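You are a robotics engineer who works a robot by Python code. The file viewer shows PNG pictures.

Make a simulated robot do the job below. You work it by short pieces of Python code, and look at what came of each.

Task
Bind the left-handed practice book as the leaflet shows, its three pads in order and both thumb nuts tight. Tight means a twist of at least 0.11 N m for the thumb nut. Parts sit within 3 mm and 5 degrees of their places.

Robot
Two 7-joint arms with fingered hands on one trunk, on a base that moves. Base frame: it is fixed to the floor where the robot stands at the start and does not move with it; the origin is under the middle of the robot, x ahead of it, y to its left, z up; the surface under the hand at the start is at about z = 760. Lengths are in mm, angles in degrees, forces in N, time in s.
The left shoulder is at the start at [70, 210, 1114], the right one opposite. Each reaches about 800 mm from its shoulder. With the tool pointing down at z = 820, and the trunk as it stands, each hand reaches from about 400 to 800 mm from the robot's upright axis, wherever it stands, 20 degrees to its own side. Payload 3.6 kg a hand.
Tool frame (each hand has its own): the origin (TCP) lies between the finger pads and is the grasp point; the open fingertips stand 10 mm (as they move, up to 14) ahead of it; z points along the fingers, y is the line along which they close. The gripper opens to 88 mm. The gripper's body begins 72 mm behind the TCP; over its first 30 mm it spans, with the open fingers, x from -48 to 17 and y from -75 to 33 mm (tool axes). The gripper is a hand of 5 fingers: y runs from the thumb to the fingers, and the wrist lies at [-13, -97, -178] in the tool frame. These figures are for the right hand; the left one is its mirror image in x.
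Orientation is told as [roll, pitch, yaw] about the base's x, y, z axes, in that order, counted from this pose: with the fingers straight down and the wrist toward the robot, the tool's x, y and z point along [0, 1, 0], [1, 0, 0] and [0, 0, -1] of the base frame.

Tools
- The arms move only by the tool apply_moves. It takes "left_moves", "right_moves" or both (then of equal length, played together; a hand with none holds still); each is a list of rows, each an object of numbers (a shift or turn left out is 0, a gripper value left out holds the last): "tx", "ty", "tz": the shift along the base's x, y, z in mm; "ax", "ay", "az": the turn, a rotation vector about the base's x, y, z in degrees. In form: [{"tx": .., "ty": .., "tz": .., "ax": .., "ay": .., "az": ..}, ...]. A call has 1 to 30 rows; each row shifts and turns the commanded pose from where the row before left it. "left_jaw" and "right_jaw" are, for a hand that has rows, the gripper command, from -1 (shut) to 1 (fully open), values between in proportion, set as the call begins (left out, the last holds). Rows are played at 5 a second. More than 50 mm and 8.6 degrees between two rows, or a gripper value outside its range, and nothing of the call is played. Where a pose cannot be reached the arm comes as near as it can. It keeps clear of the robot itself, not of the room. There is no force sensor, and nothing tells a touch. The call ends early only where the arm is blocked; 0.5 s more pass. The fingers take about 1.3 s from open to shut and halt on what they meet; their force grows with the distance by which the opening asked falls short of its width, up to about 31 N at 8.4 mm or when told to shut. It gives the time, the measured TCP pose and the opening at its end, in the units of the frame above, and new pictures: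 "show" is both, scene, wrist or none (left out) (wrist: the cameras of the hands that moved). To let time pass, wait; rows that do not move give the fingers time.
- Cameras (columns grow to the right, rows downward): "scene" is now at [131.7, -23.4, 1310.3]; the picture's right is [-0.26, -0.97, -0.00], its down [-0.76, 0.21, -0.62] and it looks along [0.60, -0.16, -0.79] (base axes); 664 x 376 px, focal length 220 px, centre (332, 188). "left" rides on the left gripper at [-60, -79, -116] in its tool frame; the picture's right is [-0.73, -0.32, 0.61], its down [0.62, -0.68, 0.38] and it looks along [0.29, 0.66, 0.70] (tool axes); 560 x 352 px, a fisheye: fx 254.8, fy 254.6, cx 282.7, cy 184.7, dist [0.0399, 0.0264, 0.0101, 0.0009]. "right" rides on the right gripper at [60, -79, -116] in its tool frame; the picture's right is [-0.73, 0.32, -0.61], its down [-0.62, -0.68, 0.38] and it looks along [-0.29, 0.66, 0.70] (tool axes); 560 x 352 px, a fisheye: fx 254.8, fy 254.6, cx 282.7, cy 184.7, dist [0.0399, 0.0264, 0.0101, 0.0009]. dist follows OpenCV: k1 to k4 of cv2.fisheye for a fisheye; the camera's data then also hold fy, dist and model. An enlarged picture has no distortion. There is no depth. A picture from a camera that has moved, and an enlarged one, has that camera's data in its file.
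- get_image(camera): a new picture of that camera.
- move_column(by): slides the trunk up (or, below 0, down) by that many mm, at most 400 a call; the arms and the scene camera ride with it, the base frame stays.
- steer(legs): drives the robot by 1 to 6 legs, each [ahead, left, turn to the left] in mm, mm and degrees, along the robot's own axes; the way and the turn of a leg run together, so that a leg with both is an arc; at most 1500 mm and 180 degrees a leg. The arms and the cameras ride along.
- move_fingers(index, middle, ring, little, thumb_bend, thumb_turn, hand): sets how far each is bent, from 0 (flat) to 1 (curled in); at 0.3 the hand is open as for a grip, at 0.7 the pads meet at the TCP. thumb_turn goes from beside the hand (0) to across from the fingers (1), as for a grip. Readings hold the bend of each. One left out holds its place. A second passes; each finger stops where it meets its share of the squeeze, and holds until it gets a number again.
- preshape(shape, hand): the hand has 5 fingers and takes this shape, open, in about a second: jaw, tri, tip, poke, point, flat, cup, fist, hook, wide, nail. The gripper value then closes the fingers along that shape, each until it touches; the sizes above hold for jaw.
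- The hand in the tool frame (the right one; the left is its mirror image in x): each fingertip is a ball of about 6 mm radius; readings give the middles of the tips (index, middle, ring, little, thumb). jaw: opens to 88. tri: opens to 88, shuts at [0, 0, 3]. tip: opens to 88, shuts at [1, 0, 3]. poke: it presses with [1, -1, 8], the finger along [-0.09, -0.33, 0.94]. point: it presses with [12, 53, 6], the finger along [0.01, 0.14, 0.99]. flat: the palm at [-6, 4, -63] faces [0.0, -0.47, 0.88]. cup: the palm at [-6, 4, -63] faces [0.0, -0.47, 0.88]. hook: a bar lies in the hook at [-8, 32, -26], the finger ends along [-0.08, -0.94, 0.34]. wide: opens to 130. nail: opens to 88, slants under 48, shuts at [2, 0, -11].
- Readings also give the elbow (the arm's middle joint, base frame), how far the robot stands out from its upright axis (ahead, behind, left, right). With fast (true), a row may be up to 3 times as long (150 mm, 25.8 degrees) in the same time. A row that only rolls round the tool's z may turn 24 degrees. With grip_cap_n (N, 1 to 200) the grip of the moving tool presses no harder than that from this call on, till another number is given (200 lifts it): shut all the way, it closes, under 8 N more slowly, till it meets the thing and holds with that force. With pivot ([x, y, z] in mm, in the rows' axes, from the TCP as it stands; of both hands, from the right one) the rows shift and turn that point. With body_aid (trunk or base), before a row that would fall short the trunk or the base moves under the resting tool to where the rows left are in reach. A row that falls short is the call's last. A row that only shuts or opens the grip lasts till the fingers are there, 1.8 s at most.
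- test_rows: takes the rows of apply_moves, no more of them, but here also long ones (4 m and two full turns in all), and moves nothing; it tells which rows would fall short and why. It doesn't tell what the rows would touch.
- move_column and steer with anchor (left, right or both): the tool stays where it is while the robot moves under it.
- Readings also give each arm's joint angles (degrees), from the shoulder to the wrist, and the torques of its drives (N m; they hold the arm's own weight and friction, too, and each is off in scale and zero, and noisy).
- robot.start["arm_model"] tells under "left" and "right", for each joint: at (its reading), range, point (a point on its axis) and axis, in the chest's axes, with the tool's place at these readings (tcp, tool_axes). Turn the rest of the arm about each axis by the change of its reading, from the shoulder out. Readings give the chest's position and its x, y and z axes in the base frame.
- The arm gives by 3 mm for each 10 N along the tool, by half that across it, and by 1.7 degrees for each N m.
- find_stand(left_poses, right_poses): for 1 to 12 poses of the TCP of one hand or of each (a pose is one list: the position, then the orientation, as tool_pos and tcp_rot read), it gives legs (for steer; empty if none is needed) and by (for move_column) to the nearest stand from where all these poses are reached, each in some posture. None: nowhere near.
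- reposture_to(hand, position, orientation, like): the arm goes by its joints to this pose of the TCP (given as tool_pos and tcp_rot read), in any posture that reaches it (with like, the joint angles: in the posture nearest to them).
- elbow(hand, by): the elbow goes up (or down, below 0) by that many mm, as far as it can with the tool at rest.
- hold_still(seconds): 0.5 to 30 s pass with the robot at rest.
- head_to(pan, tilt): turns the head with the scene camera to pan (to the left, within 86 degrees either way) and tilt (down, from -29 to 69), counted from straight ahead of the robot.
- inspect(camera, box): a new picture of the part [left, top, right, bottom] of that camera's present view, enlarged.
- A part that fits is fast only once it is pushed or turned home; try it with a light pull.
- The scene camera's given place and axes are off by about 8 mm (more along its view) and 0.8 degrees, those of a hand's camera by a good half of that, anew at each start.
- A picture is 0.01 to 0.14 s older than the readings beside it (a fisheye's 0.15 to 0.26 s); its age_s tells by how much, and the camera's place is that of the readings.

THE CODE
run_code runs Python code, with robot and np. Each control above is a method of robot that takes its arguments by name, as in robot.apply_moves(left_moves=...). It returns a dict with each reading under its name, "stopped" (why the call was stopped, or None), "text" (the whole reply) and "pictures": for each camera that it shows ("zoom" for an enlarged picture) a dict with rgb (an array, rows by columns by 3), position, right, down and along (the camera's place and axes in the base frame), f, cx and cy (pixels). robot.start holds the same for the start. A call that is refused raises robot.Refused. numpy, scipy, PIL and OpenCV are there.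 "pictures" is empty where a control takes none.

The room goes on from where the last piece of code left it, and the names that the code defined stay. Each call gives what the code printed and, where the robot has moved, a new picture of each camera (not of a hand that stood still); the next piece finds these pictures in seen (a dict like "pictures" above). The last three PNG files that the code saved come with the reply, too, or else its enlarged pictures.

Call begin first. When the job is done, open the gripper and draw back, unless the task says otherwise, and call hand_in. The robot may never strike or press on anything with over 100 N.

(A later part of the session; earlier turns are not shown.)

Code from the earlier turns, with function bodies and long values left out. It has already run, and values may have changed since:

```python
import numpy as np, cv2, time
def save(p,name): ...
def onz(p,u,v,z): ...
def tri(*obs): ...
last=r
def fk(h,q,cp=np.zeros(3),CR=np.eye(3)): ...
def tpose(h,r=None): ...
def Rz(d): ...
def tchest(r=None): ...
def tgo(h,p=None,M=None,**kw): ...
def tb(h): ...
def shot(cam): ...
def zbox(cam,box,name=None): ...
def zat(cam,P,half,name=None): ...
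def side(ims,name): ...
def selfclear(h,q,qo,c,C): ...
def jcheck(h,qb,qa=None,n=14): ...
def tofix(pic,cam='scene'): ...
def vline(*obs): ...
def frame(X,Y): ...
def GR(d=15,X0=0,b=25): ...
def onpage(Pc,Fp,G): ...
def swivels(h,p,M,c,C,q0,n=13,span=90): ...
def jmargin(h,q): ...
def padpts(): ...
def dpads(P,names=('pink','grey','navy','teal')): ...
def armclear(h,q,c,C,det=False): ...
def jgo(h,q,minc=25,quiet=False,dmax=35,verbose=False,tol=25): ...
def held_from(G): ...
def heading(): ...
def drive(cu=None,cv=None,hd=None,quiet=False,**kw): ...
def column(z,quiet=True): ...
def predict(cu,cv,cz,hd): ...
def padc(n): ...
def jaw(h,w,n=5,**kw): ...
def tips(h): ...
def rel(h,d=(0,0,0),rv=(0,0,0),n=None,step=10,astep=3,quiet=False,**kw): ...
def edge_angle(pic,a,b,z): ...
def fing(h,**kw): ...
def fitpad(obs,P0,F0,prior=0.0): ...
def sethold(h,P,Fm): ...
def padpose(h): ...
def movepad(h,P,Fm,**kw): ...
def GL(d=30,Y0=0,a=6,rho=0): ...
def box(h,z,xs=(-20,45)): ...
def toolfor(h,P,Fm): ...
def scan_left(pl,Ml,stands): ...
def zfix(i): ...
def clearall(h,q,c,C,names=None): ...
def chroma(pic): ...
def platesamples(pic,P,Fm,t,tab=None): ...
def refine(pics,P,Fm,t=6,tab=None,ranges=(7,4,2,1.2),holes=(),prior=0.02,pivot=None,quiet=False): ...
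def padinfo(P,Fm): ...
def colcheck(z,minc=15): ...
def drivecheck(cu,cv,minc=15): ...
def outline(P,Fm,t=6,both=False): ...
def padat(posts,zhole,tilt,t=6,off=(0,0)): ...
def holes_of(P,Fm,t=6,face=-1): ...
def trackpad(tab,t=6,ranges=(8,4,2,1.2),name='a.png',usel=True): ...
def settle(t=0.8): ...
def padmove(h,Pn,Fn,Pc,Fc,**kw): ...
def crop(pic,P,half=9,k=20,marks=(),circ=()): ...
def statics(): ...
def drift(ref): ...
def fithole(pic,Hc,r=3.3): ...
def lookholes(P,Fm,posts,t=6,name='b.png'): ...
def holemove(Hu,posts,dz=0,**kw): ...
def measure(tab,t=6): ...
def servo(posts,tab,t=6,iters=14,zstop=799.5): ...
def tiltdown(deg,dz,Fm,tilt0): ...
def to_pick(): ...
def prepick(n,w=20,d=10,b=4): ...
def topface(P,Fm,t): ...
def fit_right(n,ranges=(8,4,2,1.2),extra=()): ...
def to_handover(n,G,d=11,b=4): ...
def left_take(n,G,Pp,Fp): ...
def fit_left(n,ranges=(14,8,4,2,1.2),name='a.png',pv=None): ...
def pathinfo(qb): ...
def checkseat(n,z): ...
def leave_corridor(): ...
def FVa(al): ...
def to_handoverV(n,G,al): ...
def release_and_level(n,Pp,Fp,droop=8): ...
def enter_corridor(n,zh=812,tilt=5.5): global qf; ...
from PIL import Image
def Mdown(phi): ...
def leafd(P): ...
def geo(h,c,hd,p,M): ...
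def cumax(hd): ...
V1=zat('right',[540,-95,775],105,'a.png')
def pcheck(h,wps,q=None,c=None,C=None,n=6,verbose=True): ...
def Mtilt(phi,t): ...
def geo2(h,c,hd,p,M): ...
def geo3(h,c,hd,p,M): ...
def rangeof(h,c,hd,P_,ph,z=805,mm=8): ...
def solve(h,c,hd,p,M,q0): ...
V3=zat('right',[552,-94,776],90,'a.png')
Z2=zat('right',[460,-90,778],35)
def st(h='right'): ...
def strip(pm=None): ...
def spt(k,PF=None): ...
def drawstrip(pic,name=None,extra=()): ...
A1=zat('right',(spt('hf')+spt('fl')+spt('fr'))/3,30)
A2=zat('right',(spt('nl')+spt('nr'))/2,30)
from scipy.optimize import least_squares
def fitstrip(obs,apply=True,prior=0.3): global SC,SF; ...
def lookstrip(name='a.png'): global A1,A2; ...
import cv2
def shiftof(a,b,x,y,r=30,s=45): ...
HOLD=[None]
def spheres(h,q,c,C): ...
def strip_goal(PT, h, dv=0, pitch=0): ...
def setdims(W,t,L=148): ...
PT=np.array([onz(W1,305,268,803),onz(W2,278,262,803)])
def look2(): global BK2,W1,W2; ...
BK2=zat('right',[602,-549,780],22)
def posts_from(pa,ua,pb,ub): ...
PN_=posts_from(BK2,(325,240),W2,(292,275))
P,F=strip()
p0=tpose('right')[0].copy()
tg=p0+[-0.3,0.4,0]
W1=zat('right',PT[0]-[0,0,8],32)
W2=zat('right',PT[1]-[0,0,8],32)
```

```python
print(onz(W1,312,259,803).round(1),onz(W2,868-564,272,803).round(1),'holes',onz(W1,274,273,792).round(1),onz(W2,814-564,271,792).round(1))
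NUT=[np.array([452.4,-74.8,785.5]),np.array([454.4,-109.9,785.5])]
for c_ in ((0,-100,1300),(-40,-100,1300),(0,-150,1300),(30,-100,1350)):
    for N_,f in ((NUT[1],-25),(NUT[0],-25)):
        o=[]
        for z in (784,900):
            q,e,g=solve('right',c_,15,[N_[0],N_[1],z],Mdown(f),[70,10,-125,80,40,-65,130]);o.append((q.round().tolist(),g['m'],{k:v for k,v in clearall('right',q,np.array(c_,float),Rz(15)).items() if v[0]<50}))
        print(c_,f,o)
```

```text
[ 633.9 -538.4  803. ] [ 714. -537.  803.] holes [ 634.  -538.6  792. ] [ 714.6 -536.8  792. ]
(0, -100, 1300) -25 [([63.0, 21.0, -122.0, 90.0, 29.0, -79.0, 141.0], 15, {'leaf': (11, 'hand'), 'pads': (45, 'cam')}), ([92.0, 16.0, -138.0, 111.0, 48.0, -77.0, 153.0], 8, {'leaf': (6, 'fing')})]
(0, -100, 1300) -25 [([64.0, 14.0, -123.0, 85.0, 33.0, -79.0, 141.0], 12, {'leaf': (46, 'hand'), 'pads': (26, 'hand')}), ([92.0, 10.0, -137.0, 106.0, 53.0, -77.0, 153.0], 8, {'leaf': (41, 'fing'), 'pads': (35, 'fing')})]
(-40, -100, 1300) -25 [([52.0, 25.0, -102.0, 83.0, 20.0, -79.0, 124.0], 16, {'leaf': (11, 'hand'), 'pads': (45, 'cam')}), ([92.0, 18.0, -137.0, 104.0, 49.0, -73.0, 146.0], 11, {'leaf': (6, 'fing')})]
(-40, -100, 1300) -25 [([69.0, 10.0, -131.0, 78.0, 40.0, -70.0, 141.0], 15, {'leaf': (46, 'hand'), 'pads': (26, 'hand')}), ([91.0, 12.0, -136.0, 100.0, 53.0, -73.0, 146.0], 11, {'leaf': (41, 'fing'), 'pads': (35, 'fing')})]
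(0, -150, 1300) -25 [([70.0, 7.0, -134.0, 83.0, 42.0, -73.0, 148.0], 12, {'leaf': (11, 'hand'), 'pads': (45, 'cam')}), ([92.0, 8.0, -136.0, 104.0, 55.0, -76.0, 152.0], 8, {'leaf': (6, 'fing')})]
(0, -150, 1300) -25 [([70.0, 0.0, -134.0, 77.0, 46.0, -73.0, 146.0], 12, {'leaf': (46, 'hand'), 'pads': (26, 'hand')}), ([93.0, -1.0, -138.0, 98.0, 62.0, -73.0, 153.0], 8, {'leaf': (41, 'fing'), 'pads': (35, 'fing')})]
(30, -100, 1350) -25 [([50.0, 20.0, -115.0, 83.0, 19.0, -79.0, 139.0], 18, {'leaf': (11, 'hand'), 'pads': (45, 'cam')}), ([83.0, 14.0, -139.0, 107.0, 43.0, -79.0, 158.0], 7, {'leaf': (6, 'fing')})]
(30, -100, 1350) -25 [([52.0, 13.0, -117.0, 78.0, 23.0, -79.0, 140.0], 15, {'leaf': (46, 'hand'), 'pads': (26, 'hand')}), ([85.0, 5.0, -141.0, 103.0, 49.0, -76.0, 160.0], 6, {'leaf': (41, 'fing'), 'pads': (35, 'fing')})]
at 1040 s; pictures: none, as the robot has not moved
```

```python
def runpath(w,minc=10,h='right',step=18,astep=7):
    m1,e1,_=pcheck(h,w,verbose=False);assert m1>minc and e1<1,(m1,e1)
    import io,contextlib
    for p_,M_ in w:
        with contextlib.redirect_stdout(io.StringIO()): tgo(h,p_,M_,step=step,astep=astep)
        if last['stopped']: raise Exception(last['stopped'])
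    tb(h)
def to_rack():
    c,C=tchest()
    runpath([([655,-560,c[2]-300],Mdown(85))],8)
    colcheck(1400,minc=12);drivecheck(-150,c[1]);drivecheck(-150,-100)
    p2,M2=tpose('right')
    runpath([([400,-130,1080],Mdown(30)),([365,-80,1030],Mdown(-25))],25)
    drivecheck(-60,-100);colcheck(1300)
to_rack()
runpath([([454,-88,850],Mdown(-25))],10);jaw('right',34);settle(0.6)
N2=zat('right',[454,-95,780],45,'a.png');N3=zat('scene',[454,-95,790],70,'b.png')
```

```text
right T [ 657.71 -561.87  880.1 ] z [ 0.  0. -1.] y [0.08 1.   0.  ] w 35.5 q [83.2, 52.7, -102.2, 78.6, 122.5, -48.0, -60.0] elb [ 436. -820. 1149.] chest [  53. -481. 1181.] (50, 'leaf', 'cam')
to 1400 {('right', 'leaf'): (47, 'cam'), ('right', 'wall'): (56, 'hand')}
to -150 -480.85086672658616 {('right', 'leaf'): (64, 'fing'), ('right', 'wall'): (56, 'hand')}
to -150 -100 {}
right T [ 365.97  -79.97 1029.7 ] z [-0.  0. -1.] y [ 0.91 -0.42 -0.  ] w 35.5 q [87.9, 22.0, -123.3, 101.4, 49.6, -81.2, 135.2] elb [ 275. -294. 1372.] chest [-150. -102. 1398.] (115, 'pads', 'fing')
to -60 -100 {}
to 1300 {('right', 'leaf'): (43, 'fing'), ('right', 'pads'): (39, 'fing')}
right T [453.96 -87.3  849.3 ] z [-0.  0. -1.] y [ 0.91 -0.42 -0.  ] w 35.5 q [80.1, 17.9, -129.8, 92.0, 44.1, -73.6, 139.8] elb [ 363. -273. 1229.] chest [ -59.  -99. 1298.] (7, 'pads', 'hand')
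right width 34.1 [[8.2, 22.8, 3.0], [-8.4, 23.1, 3.4], [-19.9, -6.7, -47.1], [-30.5, -7.4, -52.1], [-0.1, -24.0, 3.1]]
at 1062 s; pictures: scene, right, left, a.png, b.png
```

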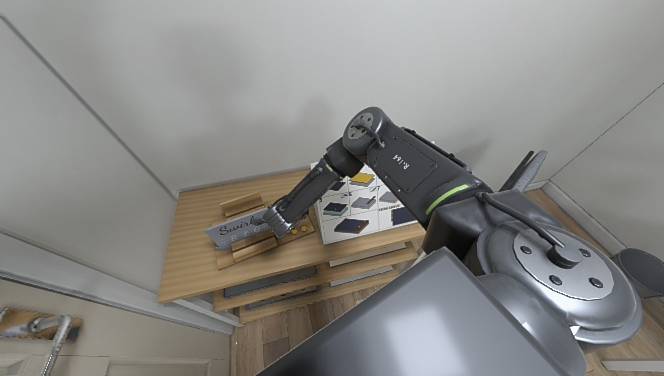

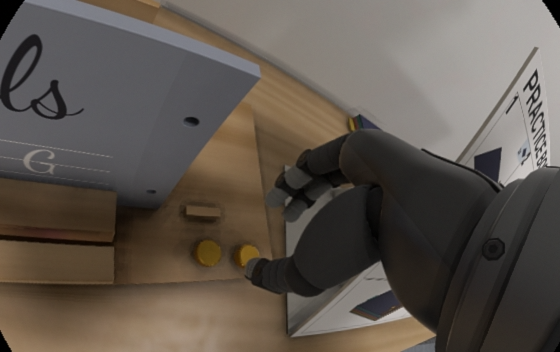

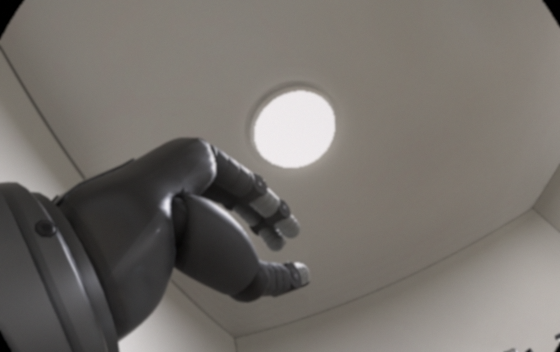

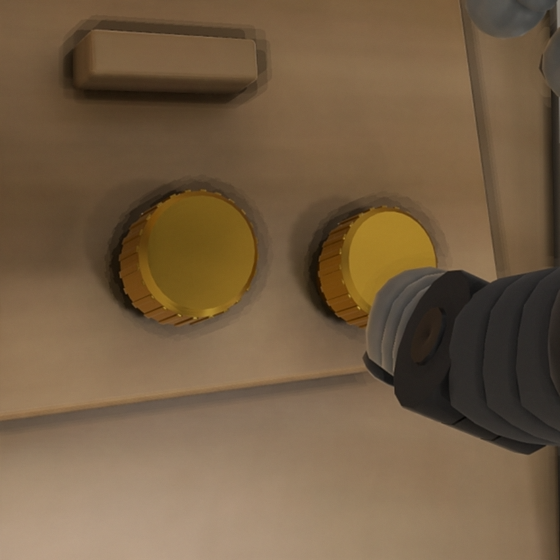

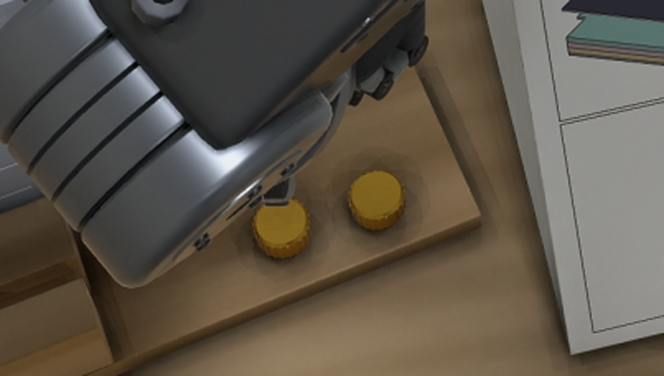

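```python
from scipy.ndimage import map_coordinates, gaussian_filter
def projv(pic,P):
    d=np.array(P,float)-np.array(pic['position']);z=d@np.array(pic['along'])
    return np.stack([pic['cx']+pic['f']*(d@np.array(pic['right']))/z,pic['cy']+pic['f']*(d@np.array(pic['down']))/z],-1)
def fitnut(pic,P0,r0=9.3,nrm=(0,0,1),span=3.5,thr=3.0,ret=False):
    P0=np.array(P0,float);nrm=np.array(nrm,float);e1=np.cross([0,1,0],nrm);e1/=np.linalg.norm(e1);e2=np.cross(nrm,e1)
    im=[gaussian_filter(pic['rgb'][:,:,k].astype(float),1.0) for k in range(3)]
    th=np.radians(np.arange(0,360,4));D=np.cos(th)[:,None]*e1+np.sin(th)[:,None]*e2
    cen=P0.copy();rng=np.random.default_rng(0)
    for it in range(2):
        rs=np.arange(max(2,r0-span-(1.5 if it==0 else 0)),r0+span,0.05)
        uv=projv(pic,cen+D[:,None]*rs[None,:,None])
        col=np.stack([map_coordinates(c_,[uv[...,1],uv[...,0]],order=1,mode='nearest') for c_ in im],-1)
        g=np.linalg.norm(col[:,4:]-col[:,:-4],axis=2);pts=[]
        for i in range(len(th)):
            c0=col[i,0]
            if not(c0[0]>c0[2]*1.8+10): continue
            j=np.where(g[i]>thr)[0]
            if not len(j): continue
            j=j[0]
            while j+1<g.shape[1] and g[i,j+1]>g[i,j]: j+=1
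            x=cen+D[i]*rs[j+2]-P0;pts.append([x@e1,x@e2])
        pts=np.array(pts);best=None
        if len(pts)<12: return None
        def circ(q):
            A=np.c_[2*q,np.ones(len(q))];s=np.linalg.lstsq(A,(q**2).sum(1),rcond=None)[0];return s[:2],np.sqrt(max(s[2]+s[0]**2+s[1]**2,1e-6))
        for _ in range(400):
            cc,r=circ(pts[rng.choice(len(pts),3,replace=False)])
            if abs(r-r0)>0.8: continue
            inl=np.abs(np.linalg.norm(pts-cc,axis=1)-r)<0.09
            if best is None or inl.sum()>best.sum(): best=inl
        if best is None: return None
        cc,r=circ(pts[best]);cen=P0+cc[0]*e1+cc[1]*e2
    cam=np.array(pic['position']);cen3=cam+(cen-cam)*r0/r
    out=dict(c=cen,r=r,n=int(best.sum()),c3=cen3)
    img=pic['rgb'].copy()
    for q,b in zip(pts,best):
        u,v=projv(pic,P0+q[0]*e1+q[1]*e2);cv2.circle(img,(int(round(u)),int(round(v))),1,(0,255,0) if b else (255,0,0),-1)
    u,v=projv(pic,cen);cv2.circle(img,(int(round(u)),int(round(v))),2,(0,0,255),-1)
    out['img']=img;return out
def pr(o): return None if o is None else (o['c'].round(2).tolist(),round(o['r'],3),o['n'],o['c3'].round(2).tolist())
ims=[]
for N_ in NUT:
    z_=zat('right',N_,20);o=fitnut(z_,N_);print(pr(o));ims.append(o['img'])
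    o=fitnut(Z2,N_);print('  earlier',pr(o))
side(ims,'a.png')
print(tri((N2,201,251),(V3,448,510),(V1,123,387)))
```

```text
([451.27, -75.01, 785.5], np.float64(8.939), 87, [452.97, -77.88, 778.19])
  earlier ([450.19, -75.52, 785.5], np.float64(8.988), 46, [444.74, -78.4, 779.04])
([453.6, -110.35, 785.5], np.float64(8.943), 60, [455.37, -114.6, 778.28])
  earlier ([452.5, -111.0, 785.5], np.float64(8.982), 82, [447.04, -115.19, 778.92])
(array([451.91, -74.87, 785.95]), [0.76, 0.11, 0.69])
at 1062 s; pictures: a.png
```

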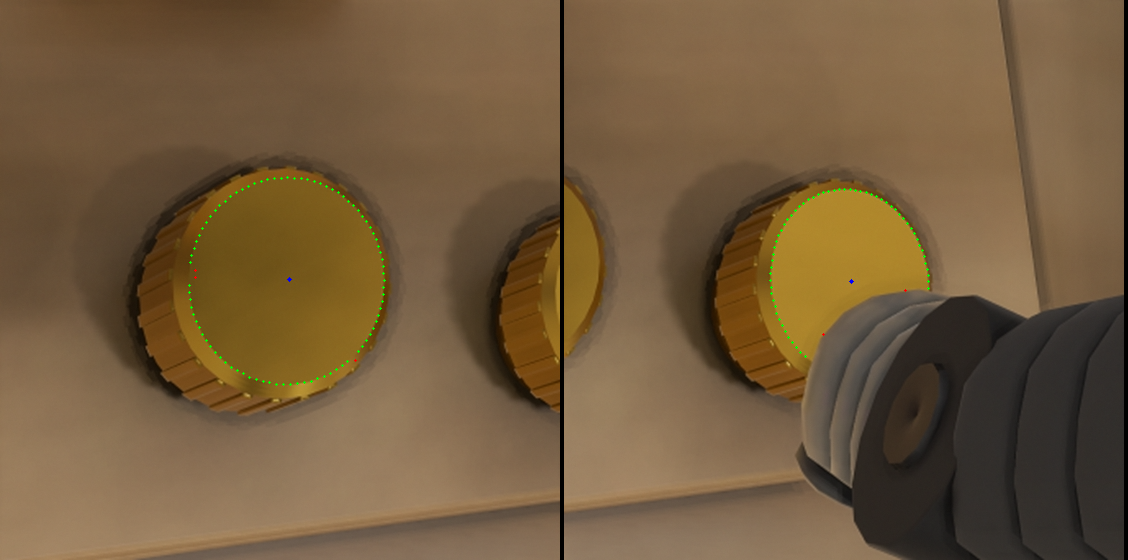

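```python
R0=8.96
NUT=[np.array([451.4,-75.1,785.2]),np.array([453.6,-110.4,785.2])]
def nut_in_tool(P,name=None,nrm=(0,0,1)):
    z_=zat('right',P,20);o=fitnut(z_,P,R0,nrm=nrm)
    if o is None: save(z_,'a.png');return None,None,z_
    p,M=tpose('right');return M.T@(o['c']-p),o,z_
Mn=Mdown(-25);pn=NUT[1]-Mn[:,1]*0.5;pn[2]=784
runpath([(pn+[0,0,25],Mn)],5,step=10);settle(0.6);st()
t_,o,z_=nut_in_tool(NUT[1]);print(t_,pr(o))
runpath([(pn+[0,0,8],Mn)],5,step=6);settle(0.6);st()
t_,o2,z_=nut_in_tool(NUT[1]);print(t_,pr(o2));side([o['img'],o2['img']],'a.png');N3=zat('scene',[454,-115,810],80,'b.png')
```

```text
Traceback (most recent call last):
  File "code173", line 8, in <module>
    runpath([(pn+[0,0,25],Mn)],5,step=10);settle(0.6);st()
    ~~~~~~~^^^^^^^^^^^^^^^^^^^^^^^^^^^^^^
  File "code171", line 5, in runpath
    with contextlib.redirect_stdout(io.StringIO()): tgo(h,p_,M_,step=step,astep=astep)
                                                    ~~~^^^^^^^^^^^^^^^^^^^^^^^^^^^^^^^
  File "code5", line 13, in pose
    return np.array(r[h+'_tool_pos'],float), rotm(r[h+'_tcp_rot'])
                                             ~~~~^^^^^^^^^^^^^^^^^
  File "code5", line 9, in rotm
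    def rotm(rpy): return Rot.from_euler('xyz',rpy,degrees=True).as_matrix()@R0
                          ~~~~~~~~~~~~~~~~~~~~~~~~~~~~~~~~~~~~~~~~~~~~~~~~~~^~~
ValueError: matmul: Input operand 1 does not have enough dimensions (has 0, gufunc core with signature (n?,k),(k,m?)->(n?,m?) requires 1)
at 1062 s; pictures: none, as the robot has not moved
```

```python
R0=np.array([[0,1,0],[1,0,0],[0,0,-1.]]);RN=8.96
print(tpose('right')[1].round(2),fk('right',last['right_joint angles'],*tchest())[1].round(2))
def nut_in_tool(P,name=None,nrm=(0,0,1)):
    z_=zat('right',P,20);o=fitnut(z_,P,RN,nrm=nrm)
    if o is None: save(z_,'a.png');return None,None,z_
    p,M=tpose('right');return M.T@(o['c']-p),o,z_
runpath([(pn+[0,0,25],Mn)],5,step=10);settle(0.6);st()
t_,o,z_=nut_in_tool(NUT[1]);print(t_,pr(o))
runpath([(pn+[0,0,8],Mn)],5,step=6);settle(0.6);st()
t_,o2,z_=nut_in_tool(NUT[1]);print(t_,pr(o2));side([o['img'],o2['img']],'a.png');N3=zat('scene',[454,-115,810],80,'b.png')
```

```text
[[ 0.42  0.91 -0.  ]
 [ 0.91 -0.42  0.  ]
 [ 0.   -0.   -1.  ]] [[ 0.42  0.91  0.  ]
 [ 0.91 -0.42  0.  ]
 [ 0.    0.   -1.  ]]
right T [ 452.15 -112.15  809.9 ] z [ 0. -0. -1.] y [ 0.91 -0.42  0.  ] w 34.1 q [74.9, 19.1, -131.4, 87.8, 38.9, -70.3, 141.1] elb [ 356. -282. 1203.] chest [ -59.  -99. 1298.] (-10, 'pads', 'cam')
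[ 452.4 -112.1  809.9] tq [12.8  0.5  3.8  0.5 -0.4 -0.4  0. ] tips [[8.2, 22.8, 3.0], [-0.1, -24.0, 3.1]]
[ 0.2  -0.12 24.7 ] ([452.39, -111.96, 785.2], np.float64(8.996), 80, [452.21, -111.62, 785.77])
right T [ 454.66 -111.36  791.1 ] z [ 0. -0. -1.] y [ 0.91 -0.42  0.  ] w 34.1 q [71.0, 18.1, -129.8, 83.0, 37.2, -69.1, 139.8] elb [ 348. -280. 1184.] chest [ -59.  -99. 1299.] (-19, 'pads', 'cam')
[ 454.7 -111.5  791.1] tq [12.8  0.9  3.6  0.6 -0.4 -0.5 -0. ] tips [[8.2, 22.8, 3.0], [-0.1, -24.0, 3.1]]
[-0.91 -1.31  5.9 ] ([453.12, -111.75, 785.2], np.float64(8.983), 70, [453.01, -111.53, 785.51])
at 1066 s; pictures: scene, right, a.png, b.png
```

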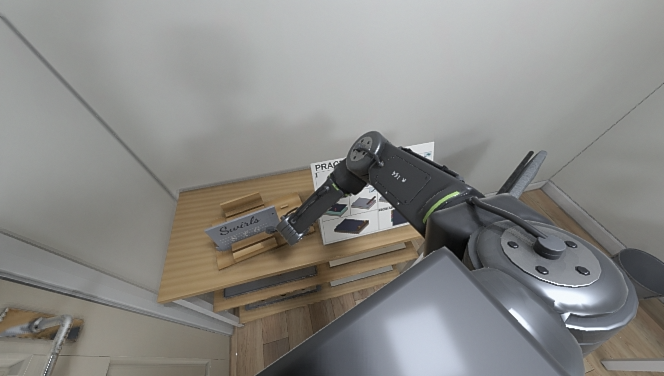

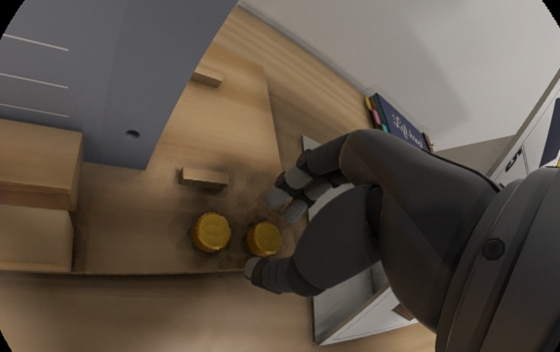

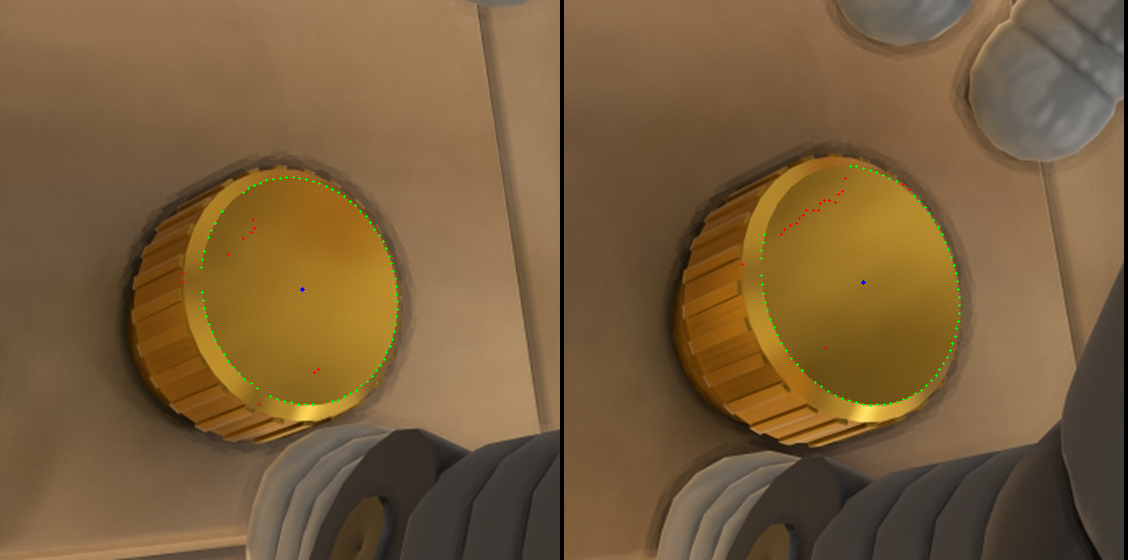

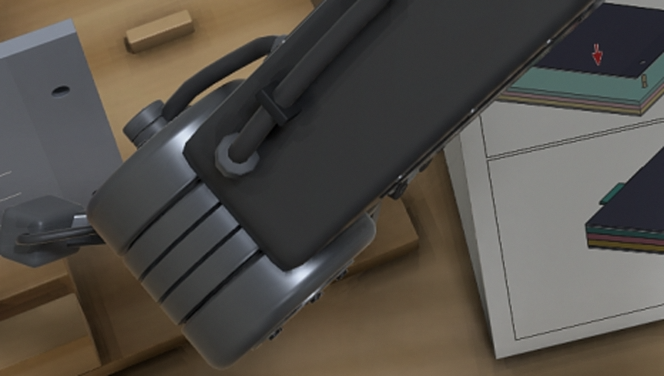

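```python
def camfr():
    pc=shot('right');return np.array(pc['position'],float),np.c_[pc['right'],pc['down'],pc['along']]
rel('right',[-1.4,-0.2,-6.8],n=3,quiet=True);settle(0.6);st()
jaw('right',16,n=7);settle(0.5)
t_,o,z_=nut_in_tool(NUT[1]);print(t_,pr(o));cp,cR=camfr();print('cam',cR.T@(o['c3']-cp))
rel('right',[0,0,20],step=6,quiet=True);settle(0.7);st()
p,M=tpose('right');t_,o2,z_=nut_in_tool(p+M@t_);print(t_,pr(o2));cp,cR=camfr();NC=cR.T@(o2['c3']-cp);print('cam',NC)
side([o['img'],o2['img']],'a.png')
```

```text
[ 453.4 -109.4  783.7] tq [12.6  1.   3.6  0.6 -0.4 -0.4 -0. ] tips [[8.2, 22.8, 3.0], [-0.1, -24.0, 3.1]]
right width 14.9 [[6.3, 12.9, 3.4], [-7.0, 12.1, 2.5], [-20.9, -5.7, -48.8], [-31.3, -6.7, -54.5], [-0.2, -15.1, 3.2]]
[-0.62 -0.74 -1.3 ] ([452.44, -109.78, 785.2], np.float64(8.957), 36, [452.45, -109.8, 785.17])
cam [ -4.19  28.18 147.31]
[ 453.2 -108.9  804.6] tq [12.4  0.4  3.8  0.6 -0.4 -0.4 -0. ] tips [[7.6, 14.2, 2.7], [-0.2, -15.1, 3.2]]
[-0.19  0.04 -1.3 ] ([453.12, -109.05, 805.9], np.float64(8.944), 34, [453.2, -109.21, 805.68])
cam [ -4.75  28.31 148.18]
at 1072 s; pictures: scene, right, a.png
```

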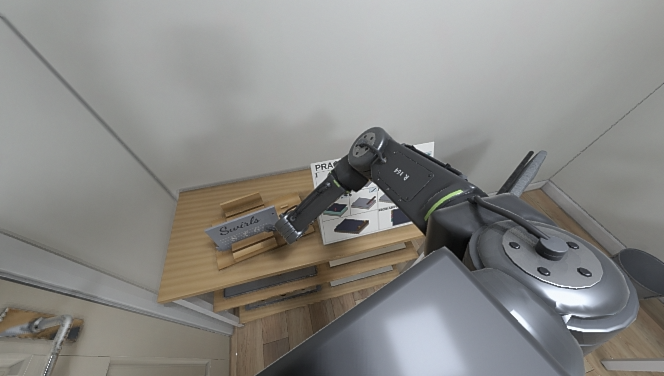

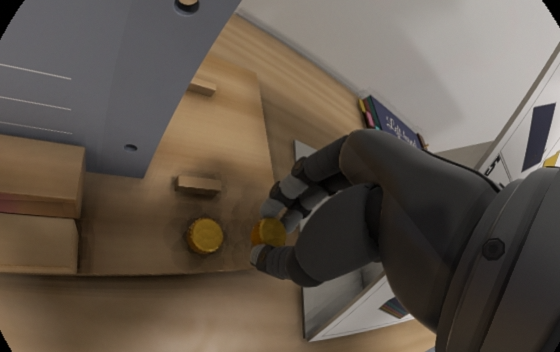

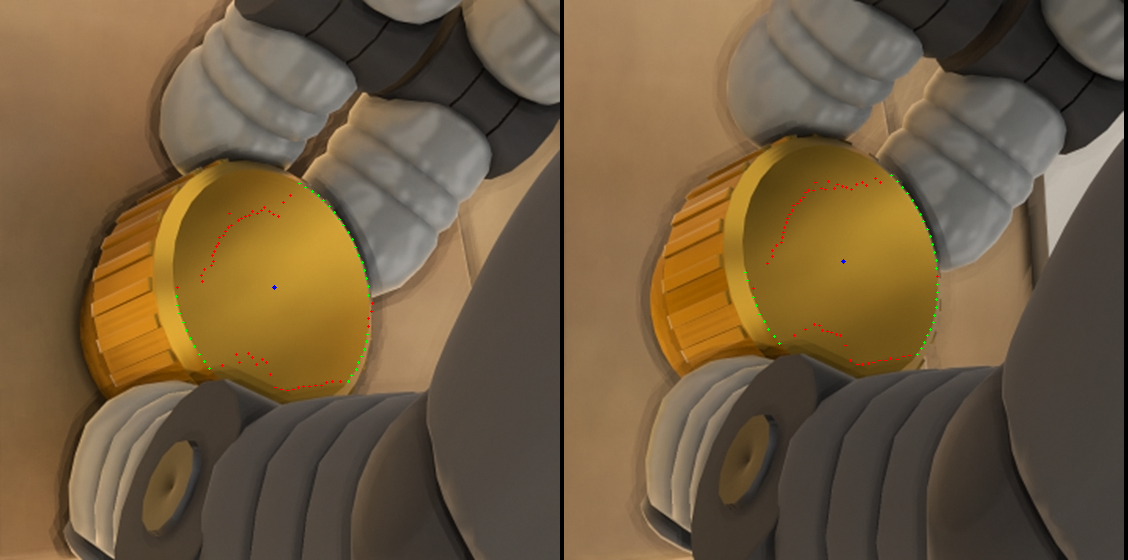

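```python
from scipy.ndimage import median_filter
def fitnut(pic,P0,r0=8.96,nrm=(0,0,1),span=3.0,thr=2.2,tilt=False):
    P0=np.array(P0,float);nrm=np.array(nrm,float);e1=np.cross([0,1,0],nrm);e1/=np.linalg.norm(e1);e2=np.cross(nrm,e1)
    im=[gaussian_filter(pic['rgb'][:,:,k].astype(float),1.0) for k in range(3)]
    th=np.radians(np.arange(0,360,3));D=np.cos(th)[:,None]*e1+np.sin(th)[:,None]*e2
    cen=P0.copy();rng=np.random.default_rng(0)
    def circ(q):
        A=np.c_[2*q,np.ones(len(q))];s=np.linalg.lstsq(A,(q**2).sum(1),rcond=None)[0];return s[:2],np.sqrt(max(s[2]+s[0]**2+s[1]**2,1e-6))
    for it in range(2):
        sp=span+1.5 if it==0 else 1.5
        rs=np.arange(max(1.5,r0-sp-0.8),r0+sp+0.8,0.05)
        uv=projv(pic,cen+D[:,None]*rs[None,:,None])
        col=np.stack([map_coordinates(c_,[uv[...,1],uv[...,0]],order=1,mode='nearest') for c_ in im],-1)
        d=col[:,4:]-col[:,:-4];g=np.linalg.norm(d-median_filter(d,size=(1,31,1),mode='reflect'),axis=2);pts=[]
        for i in range(len(th)):
            j=np.where(g[i,6:]>thr)[0]
            if not len(j): continue
            j=j[0]+6
            while j+1<g.shape[1] and g[i,j+1]>g[i,j]: j+=1
            c0=col[i,max(0,j-6)]
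            if not(c0[0]>c0[2]*2.0+8 and c0[1]>c0[2]*1.6+5): continue
            x=cen+D[i]*rs[j+2]-P0;pts.append([x@e1,x@e2])
        pts=np.array(pts);best=None
        if len(pts)<15: return None
        for _ in range(300):
            cc,r=circ(pts[rng.choice(len(pts),3,replace=False)])
            if abs(r-r0)>0.5: continue
            inl=np.abs(np.linalg.norm(pts-cc,axis=1)-r)<(0.16 if tilt else 0.1)
            if best is None or inl.sum()>best.sum(): best=inl
        if best is None: return None
        cc,r=circ(pts[best]);cen=P0+cc[0]*e1+cc[1]*e2
    cam=np.array(pic['position']);cen3=cam+(cen-cam)*r0/r
    out=dict(c=cen,r=r,n=int(best.sum()),c3=cen3,nrm=nrm)
    if tilt:
        Q=P0+pts[best,:1]*e1+pts[best,1:]*e2-cam
        def f(x):
            n=nrm+np.radians(x[3])*e1+np.radians(x[4])*e2;n/=np.linalg.norm(n);c_=cen3+x[:3]-cam
            X=Q*((c_@n)/(Q@n))[:,None];return np.r_[np.linalg.norm(X-c_,axis=1)-r0,0.01*x[3:]]
        s=least_squares(f,np.zeros(5),loss='soft_l1',f_scale=0.04);n=nrm+np.radians(s.x[3])*e1+np.radians(s.x[4])*e2
        out['c5']=cen3+s.x[:3];out['nrm']=n/np.linalg.norm(n)
    img=pic['rgb'].copy()
    for q,b in zip(pts,best):
        u,v=projv(pic,P0+q[0]*e1+q[1]*e2);cv2.circle(img,(int(round(u)),int(round(v))),1,(0,255,0) if b else (255,0,0),-1)
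    u,v=projv(pic,cen);cv2.circle(img,(int(round(u)),int(round(v))),2,(0,0,255),-1)
    out['img']=img;return out
o=fitnut(z_,o2['c'],tilt=True);print(pr(o),o['c5'].round(2),np.degrees(o['nrm'][:2]).round(1))
ob=fitnut(N2,NUT[0],tilt=True);print(pr(ob),ob['c5'].round(2),np.degrees(ob['nrm'][:2]).round(1))
side([o['img'],ob['img']],'a.png')
```

```text
([453.1, -109.06, 805.9], np.float64(8.932), 86, [453.24, -109.33, 805.53]) [ 453.27 -109.38  805.46] [-0.3  0. ]
([451.34, -75.12, 785.2], np.float64(8.949), 110, [451.39, -75.21, 784.98]) [451.36 -75.14 785.15] [ 0.2 -0.2]
at 1072 s; pictures: a.png
```

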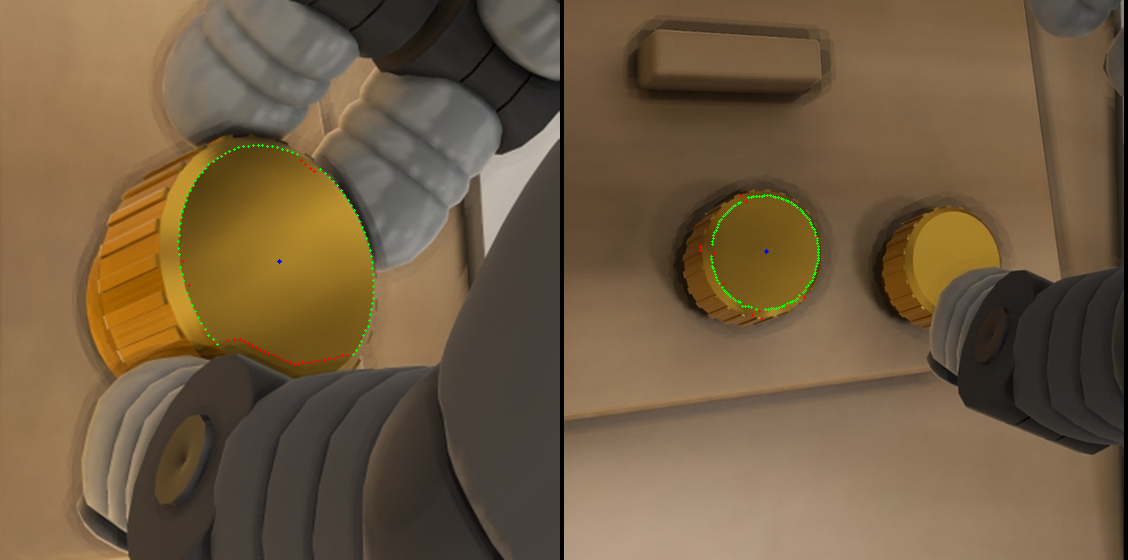

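```python
def to_posts():
    runpath([([454,-88,850],Mdown(-25)),([455,-85,930],Mdown(-25))],5)
    colcheck(1400);drivecheck(-150,-100)
    runpath([([400,-130,1080],Mdown(30)),([452,-185,1100],Mdown(88))],25)
    drivecheck(-150,-475);drivecheck(54,-475);colcheck(1175,minc=12)
to_posts();tb('right')
POST=[np.array([634.0,-538.0,803]),np.array([714.0,-536.7,803])]
for P_,fs in ((POST[0],(90,120,130,90,60,50,40)),(POST[1],(70,80,50,20,10,0))):
    print();pcheck('right',[(P_+[0,0,8],Mdown(f)) for f in fs])
```

```text
right T [456.01 -87.49 927.7 ] z [-0.01 -0.   -1.  ] y [ 0.91 -0.42 -0.01] w 14.8 q [92.4, 20.3, -130.0, 102.5, 52.3, -76.6, 138.5] elb [ 369. -285. 1294.] chest [ -58.  -99. 1300.] (29, 'pads', 'fing')
to 1400 {('right', 'leaf'): (41, 'fing'), ('right', 'pads'): (45, 'fing')}
to -150 -100 {}
right T [ 452.61 -184.7  1099.7 ] z [ 0.    0.01 -1.  ] y [0.03 1.   0.01] w 14.8 q [83.9, 52.4, -103.3, 78.2, 125.3, -49.3, -64.6] elb [ 234. -443. 1371.] chest [-148. -102. 1399.] (84, 'leaf', 'fing')
to -150 -475 {}
to 54 -475 {('right', 'leaf'): (65, 'fing'), ('right', 'wall'): (59, 'hand')}
to 1175 {('right', 'leaf'): (46, 'cam'), ('right', 'wall'): (61, 'hand')}
right T [ 654.71 -557.36  875.3 ] z [ 0.    0.01 -1.  ] y [0.03 1.   0.01] w 14.8 q [83.8, 52.5, -103.2, 78.2, 125.1, -49.3, -64.7] elb [ 438. -818. 1149.] chest [  54. -475. 1175.] (53, 'leaf', 'cam')

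[ 634. -538.  811.] [  77.   48. -104.   76.  125.  -43.  -68.] elb [ 442. -801. 1116.] {'leaf': (58, 'fore')}
[ 634. -538.  811.] [ 74.  38. -99.  58. 130. -68. -99.] elb [ 460. -751. 1101.] {'leaf': (55, 'fore'), 'wall': (29, 'wrist')}
[ 634. -538.  811.] [  74.   34.  -99.   51.  129.  -76. -109.] elb [ 465. -730. 1098.] {'leaf': (46, 'fore'), 'wall': (16, 'wrist')}
[ 634. -538.  811.] [  77.   48. -104.   76.  125.  -43.  -68.] elb [ 442. -801. 1116.] {'leaf': (58, 'fore')}
[ 634. -538.  811.] [  91.   50. -127.   91.   97.  -17.   -9.] elb [ 444. -808. 1162.] {'leaf': (22, 'cam')}
[ 634. -538.  811.] [  90.   51. -125.   95.   67.  -20.   27.] elb [ 440. -814. 1157.] {'leaf': (14, 'fore')}
[ 634. -538.  811.] [  84.   53. -117.   98.   50.  -29.   48.] elb [ 434. -822. 1140.] {'leaf': (1, 'fore')}
worst {'leaf': (1, 'fore'), 'wall': (16, 'wrist')} err 0.02

[ 714. -537.  811.] [  77.   40. -104.   59.  127.  -39.  -57.] elb [ 459. -760. 1109.] {'wall': (5, 'hand')}
[ 714. -537.  811.] [ 74.  37. -99.  50. 130. -48. -71.] elb [ 462. -744. 1099.] {'wall': (1, 'hand')}
[ 714. -537.  811.] [  88.   41. -124.   71.  114.  -19.  -18.] elb [ 463. -764. 1148.] {'leaf': (51, 'fore'), 'wall': (10, 'fing')}
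[ 714. -537.  811.] [  91.   39. -128.   81.   53.  -29.   70.] elb [ 467. -757. 1160.] {'leaf': (16, 'fore'), 'wall': (15, 'hand')}
[ 714. -537.  811.] [  89.   38. -125.   82.   48.  -38.   81.] elb [ 468. -753. 1154.] {'leaf': (5, 'fore'), 'wall': (18, 'hand')}
[ 714. -537.  811.] [  88.   37. -123.   82.   47.  -46.   90.] elb [ 470. -744. 1151.] {'leaf': (-4, 'fore'), 'wall': (20, 'hand')}
worst {'leaf': (-4, 'fore'), 'wall': (1, 'hand')} err 0.06
at 1094 s; pictures: scene, right, left
```

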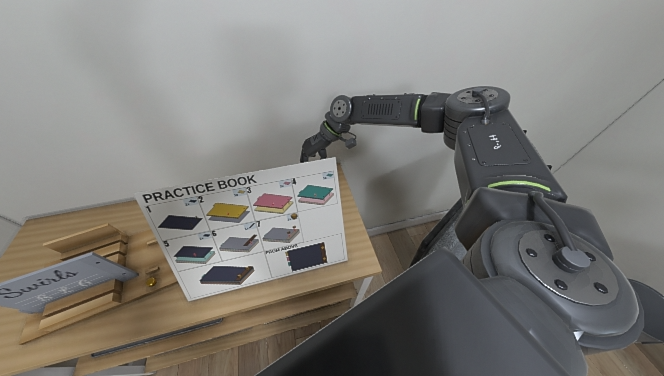

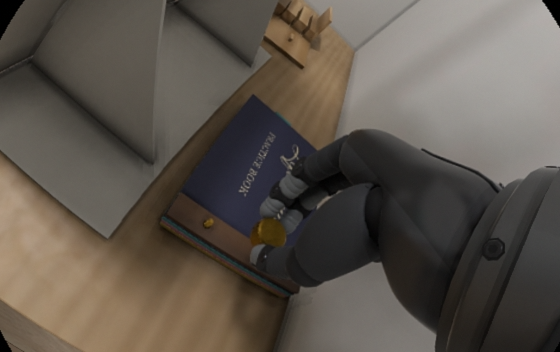

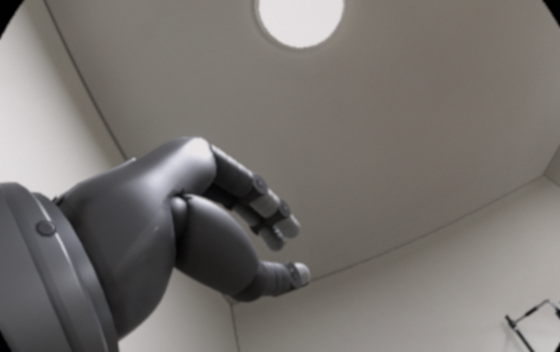

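```python
runpath([([640,-545,850],Mdown(100)),(POST[0]+[0,0,42],Mdown(118)),(POST[0]+[0,0,31],Mdown(118))],10,step=8,astep=4);settle(0.7)
def nutnow(tilt=True):
    cp,cR=camfr();P=cp+cR@NC;z_=zat('right',P,20);o=fitnut(z_,P,tilt=tilt)
    if o is not None: o['cam']=cR.T@(o['c5' if tilt else 'c3']-cp);o['pic']=z_
    return o
o=nutnow();print(pr(o),o['c5'].round(2),np.degrees(o['nrm'][:2]).round(1),o['cam'].round(2),NC.round(2))
W1=zat('right',POST[0]-[0,0,3],18);side([o['img'],W1['rgb']],'a.png');G0=zat('right',[650,-535,792],75,'b.png')
```

```text
right T [ 632.65 -537.24  832.7 ] z [ 0.01  0.   -1.  ] y [-0.47  0.88  0.  ] w 14.8 q [77.4, 42.0, -99.7, 65.0, 128.8, -66.5, -93.7] elb [ 459. -769. 1114.] chest [  56. -474. 1174.] (35, 'wall', 'wrist')
([631.94, -537.71, 833.2], np.float64(9.032), 84, [631.81, -538.46, 834.12]) [ 631.91 -537.31  832.76] [-1.8 -0.6] [ -5.22  28.41 148.34] [ -4.75  28.31 148.18]
at 1098 s; pictures: scene, right, a.png, b.png
```

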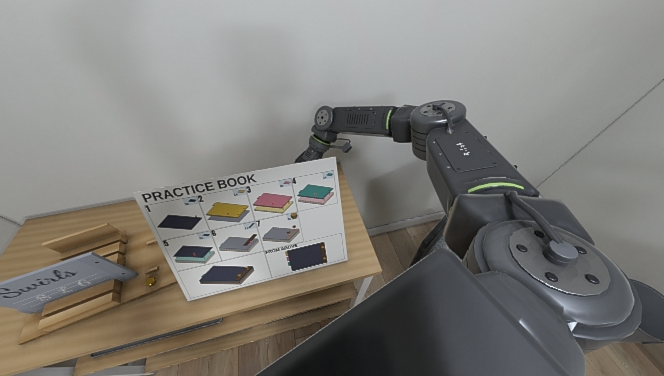

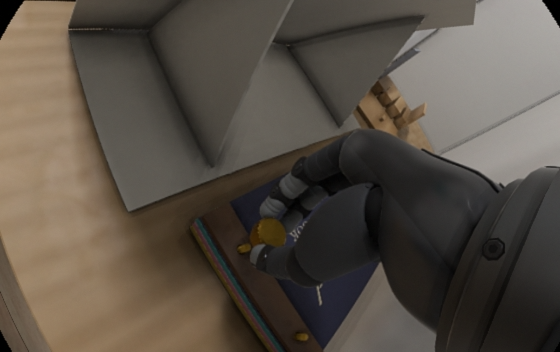

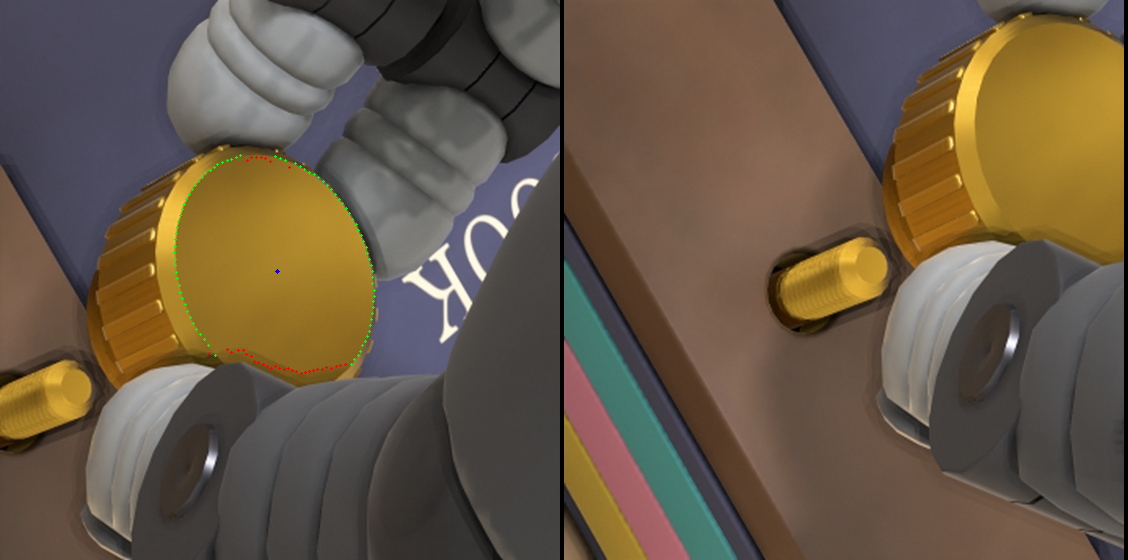

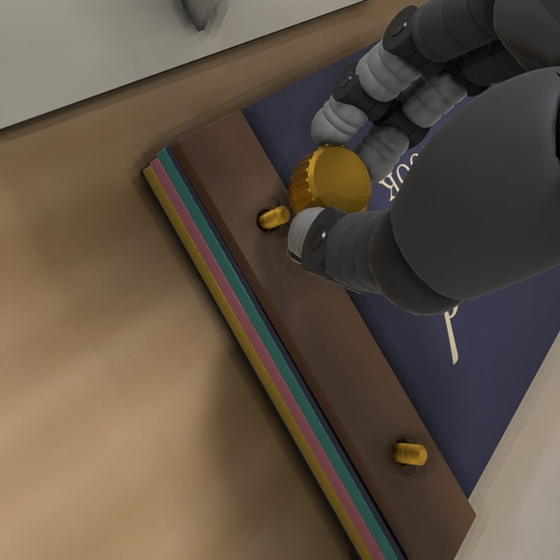

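```python
W2=zat('right',POST[1]-[0,0,3],14)
def planepatch(pic,P,half=7,k=12):
    g=(np.arange(2*half*k+1)-half*k)/k
    X=np.array(P,float)+np.stack(np.broadcast_arrays(g[:,None],g[None,:],0*g[None,:]),-1)
    uv=projv(pic,X).astype(np.float32)
    return cv2.remap(pic['rgb'],uv[...,0],uv[...,1],cv2.INTER_LINEAR,borderMode=cv2.BORDER_REPLICATE).astype(np.float32)
def setrefs(Ps,half=5):
    return [(np.array(P,float),planepatch(zat('right',P,16),P,half),half) for P in Ps]
def bookoff(refs,guess=(0,0,0),search=5,k=12,verbose=False):
    # offset of the book as seen now (in the frame of the present readings) against the reference
    A=[];b=[];guess=np.array(guess,float);sc=[]
    for P,T,half in refs:
        Pg=P+guess;pic=zat('right',Pg,16);S=planepatch(pic,Pg,half+search)
        R_=cv2.matchTemplate(S,T,cv2.TM_CCOEFF_NORMED);i,j=np.unravel_index(R_.argmax(),R_.shape);sc.append(round(float(R_.max()),2))
        if R_.max()<0.75: continue
        X=Pg+[i/k-search,j/k-search,0];d=X-pic['position'];d/=np.linalg.norm(d);Pm=np.eye(3)-np.outer(d,d)
        A.append(Pm);b.append(Pm@(X-P))
    if not A: print('no match',sc);return None
    A.append(np.array([[0,0,0.15]]));b.append([0])
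    x,res,_,_=np.linalg.lstsq(np.vstack(A),np.concatenate(b),rcond=None)
    if verbose: print('off',x.round(2),sc,np.sqrt(res).round(2))
    return x
Fs=[onz(G0,240,111,792),onz(G0,165,149,786),onz(G0,410,452,797)]
print(np.round(Fs,1))
REFS=setrefs(Fs);bookoff(REFS,verbose=True)
side([W2['rgb'],cv2.resize(np.vstack([r[1] for r in REFS]).astype(np.uint8),(187,560))],'a.png')
print([onz(W1,309,266,z).round(2) for z in (802,803,804)])
```

```text
[[ 600.4 -527.   792. ]
 [ 600.5 -552.3  786. ]
 [ 714.1 -536.   797. ]]
off [0. 0. 0.] [1.0, 1.0, 1.0] [0.]
[array([ 634.5 , -537.21,  802.  ]), array([ 634.38, -537.86,  803.  ]), array([ 634.25, -538.51,  804.  ])]
at 1098 s; pictures: a.png
```

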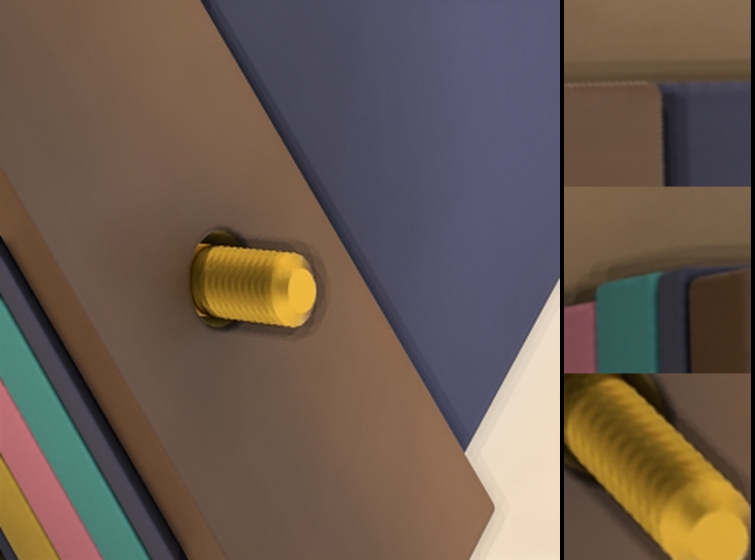

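```python
for z in (802,803,804): print(z,np.linalg.norm(onz(W1,309,266,z)-onz(W2,301,290,z)).round(2))
zs=np.arange(800,806,0.05);zt=zs[np.argmin([abs(np.linalg.norm(onz(W1,309,266,z)-onz(W2,301,290,z))-80) for z in zs])]
TIP=onz(W1,309,266,zt);TIP2=onz(W2,301,290,zt);print(TIP,TIP2)
REFS=setrefs([onz(G0,240,111,zt-11),onz(G0,178,143,zt-11)])+setrefs([TIP2],3)
NH=15.0
def nuterr(tip,verbose=True):
    o=nutnow();off=bookoff(REFS,verbose=False)
    n=o['nrm'];b=(o['c5']+o['c3'])/2-n*NH;e=b-(tip+off)
    if verbose: print('nut bottom - tip',e.round(2),'tilt',np.degrees(n[:2]).round(1),'n',o['n'],'off',off.round(1),'cam',o['cam'].round(1),'tq',np.round(last['right_joint torques'],1)[[0,2,5]])
    return e,o
e,o=nuterr(TIP)
n=o['nrm'];rv=np.degrees(np.cross(n,[0,0,1]))*0.7
rel('right',[-e[0],-e[1],-6],rv,n=2,quiet=True);settle(0.6);e,o=nuterr(TIP)
for hgt in (5,2.5):
    rel('right',[-0.8*e[0],-0.8*e[1],hgt-e[2]],n=1,quiet=True);settle(0.6);e,o=nuterr(TIP)
Image.fromarray(o['img']).save('a.png')
```

```text
802 80.11
803 79.57
804 79.02
[ 634.48 -537.34  802.2 ] [ 714.47 -536.07  802.2 ]
nut bottom - tip [-2.19 -0.52 16.35] tilt [-1.7 -0.5] n 83 off [0. 0. 0.] cam [ -5.2  28.4 148.1] tq [14.   5.3 -0.1]
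nut bottom - tip [-0.82 -0.33 10.64] tilt [-0.8 -0.1] n 80 off [-0.1  0.3 -0.2] cam [ -5.2  28.4 148.1] tq [14.2  5.1 -0.1]
nut bottom - tip [ 0.51 -0.13  5.71] tilt [-0.9 -0.2] n 83 off [0.3 1.1 0.6] cam [ -5.2  28.4 148.3] tq [14.1  5.  -0.1]
nut bottom - tip [-0.14 -0.12  2.56] tilt [-0.9 -0.2] n 81 off [0.4 0.4 0.4] cam [ -5.2  28.4 148.2] tq [14.2  5.  -0.1]
at 1102 s; pictures: scene, right, a.png
```

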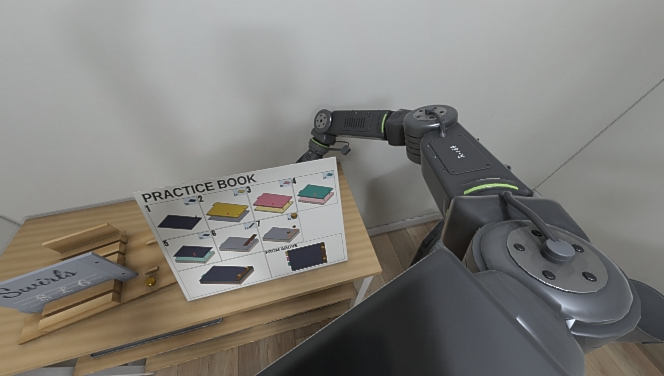

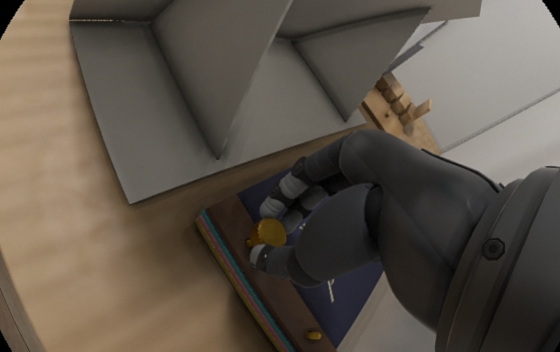

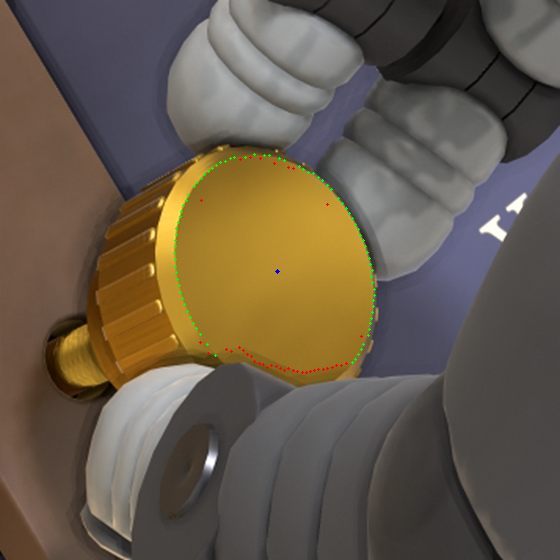

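```python
for i in range(8):
    rel('right',[-0.6*e[0]*(e[2]>0),-0.6*e[1]*(e[2]>0),-1.5],n=1,quiet=True);settle(0.6);e,o=nuterr(TIP)
    if last['right_joint torques'][0]<12.6: break
Image.fromarray(o['img']).save('a.png')
```

```text
nut bottom - tip [0.46 0.54 1.53] tilt [-0.9 -0.3] n 86 off [-0.   0.5 -0.3] cam [ -5.2  28.4 148.3] tq [14.1  5.  -0.2]
nut bottom - tip [ 0.2   1.11 -2.02] tilt [2.2 1.5] n 77 off [ 0.5  0.5 -0.3] cam [ -5.1  28.4 148. ] tq [14.3  5.  -0.1]
nut bottom - tip [-0.08  0.51 -3.37] tilt [0.1 0.3] n 82 off [0.2 1.3 0.1] cam [ -5.2  28.4 148.3] tq [14.2  5.  -0.1]
nut bottom - tip [ 1.39  5.4  -9.75] tilt [-1.1  0.4] n 43 off [ 0.9  0.7 -0.2] cam [ -5.8  28.8 155. ] tq [14.1  5.  -0.1]
nut bottom - tip [-0.5  -0.44 -6.28] tilt [-0.1 -0.4] n 93 off [ 0.4 -0.1  0.7] cam [ -6.4  27.9 148.9] tq [14.1  4.9 -0.2]
nut bottom - tip [-0.58 -0.35 -6.38] tilt [-0.  -0.3] n 95 off [ 0.8  0.3 -0.4] cam [ -5.9  26.9 147.3] tq [13.8  4.7 -0. ]
nut bottom - tip [-0.49 -0.32 -6.37] tilt [-0.2 -0.5] n 93 off [ 0.7  0.4 -0.2] cam [ -5.  27. 147.] tq [13.6  4.7 -0.2]
nut bottom - tip [-0.52 -0.28 -6.29] tilt [-0.3 -0.6] n 92 off [-0.5  1.  -0. ] cam [ -4.2  26.8 145.3] tq [13.8  4.8 -0.1]
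at 1111 s; pictures: scene, right, a.png
```

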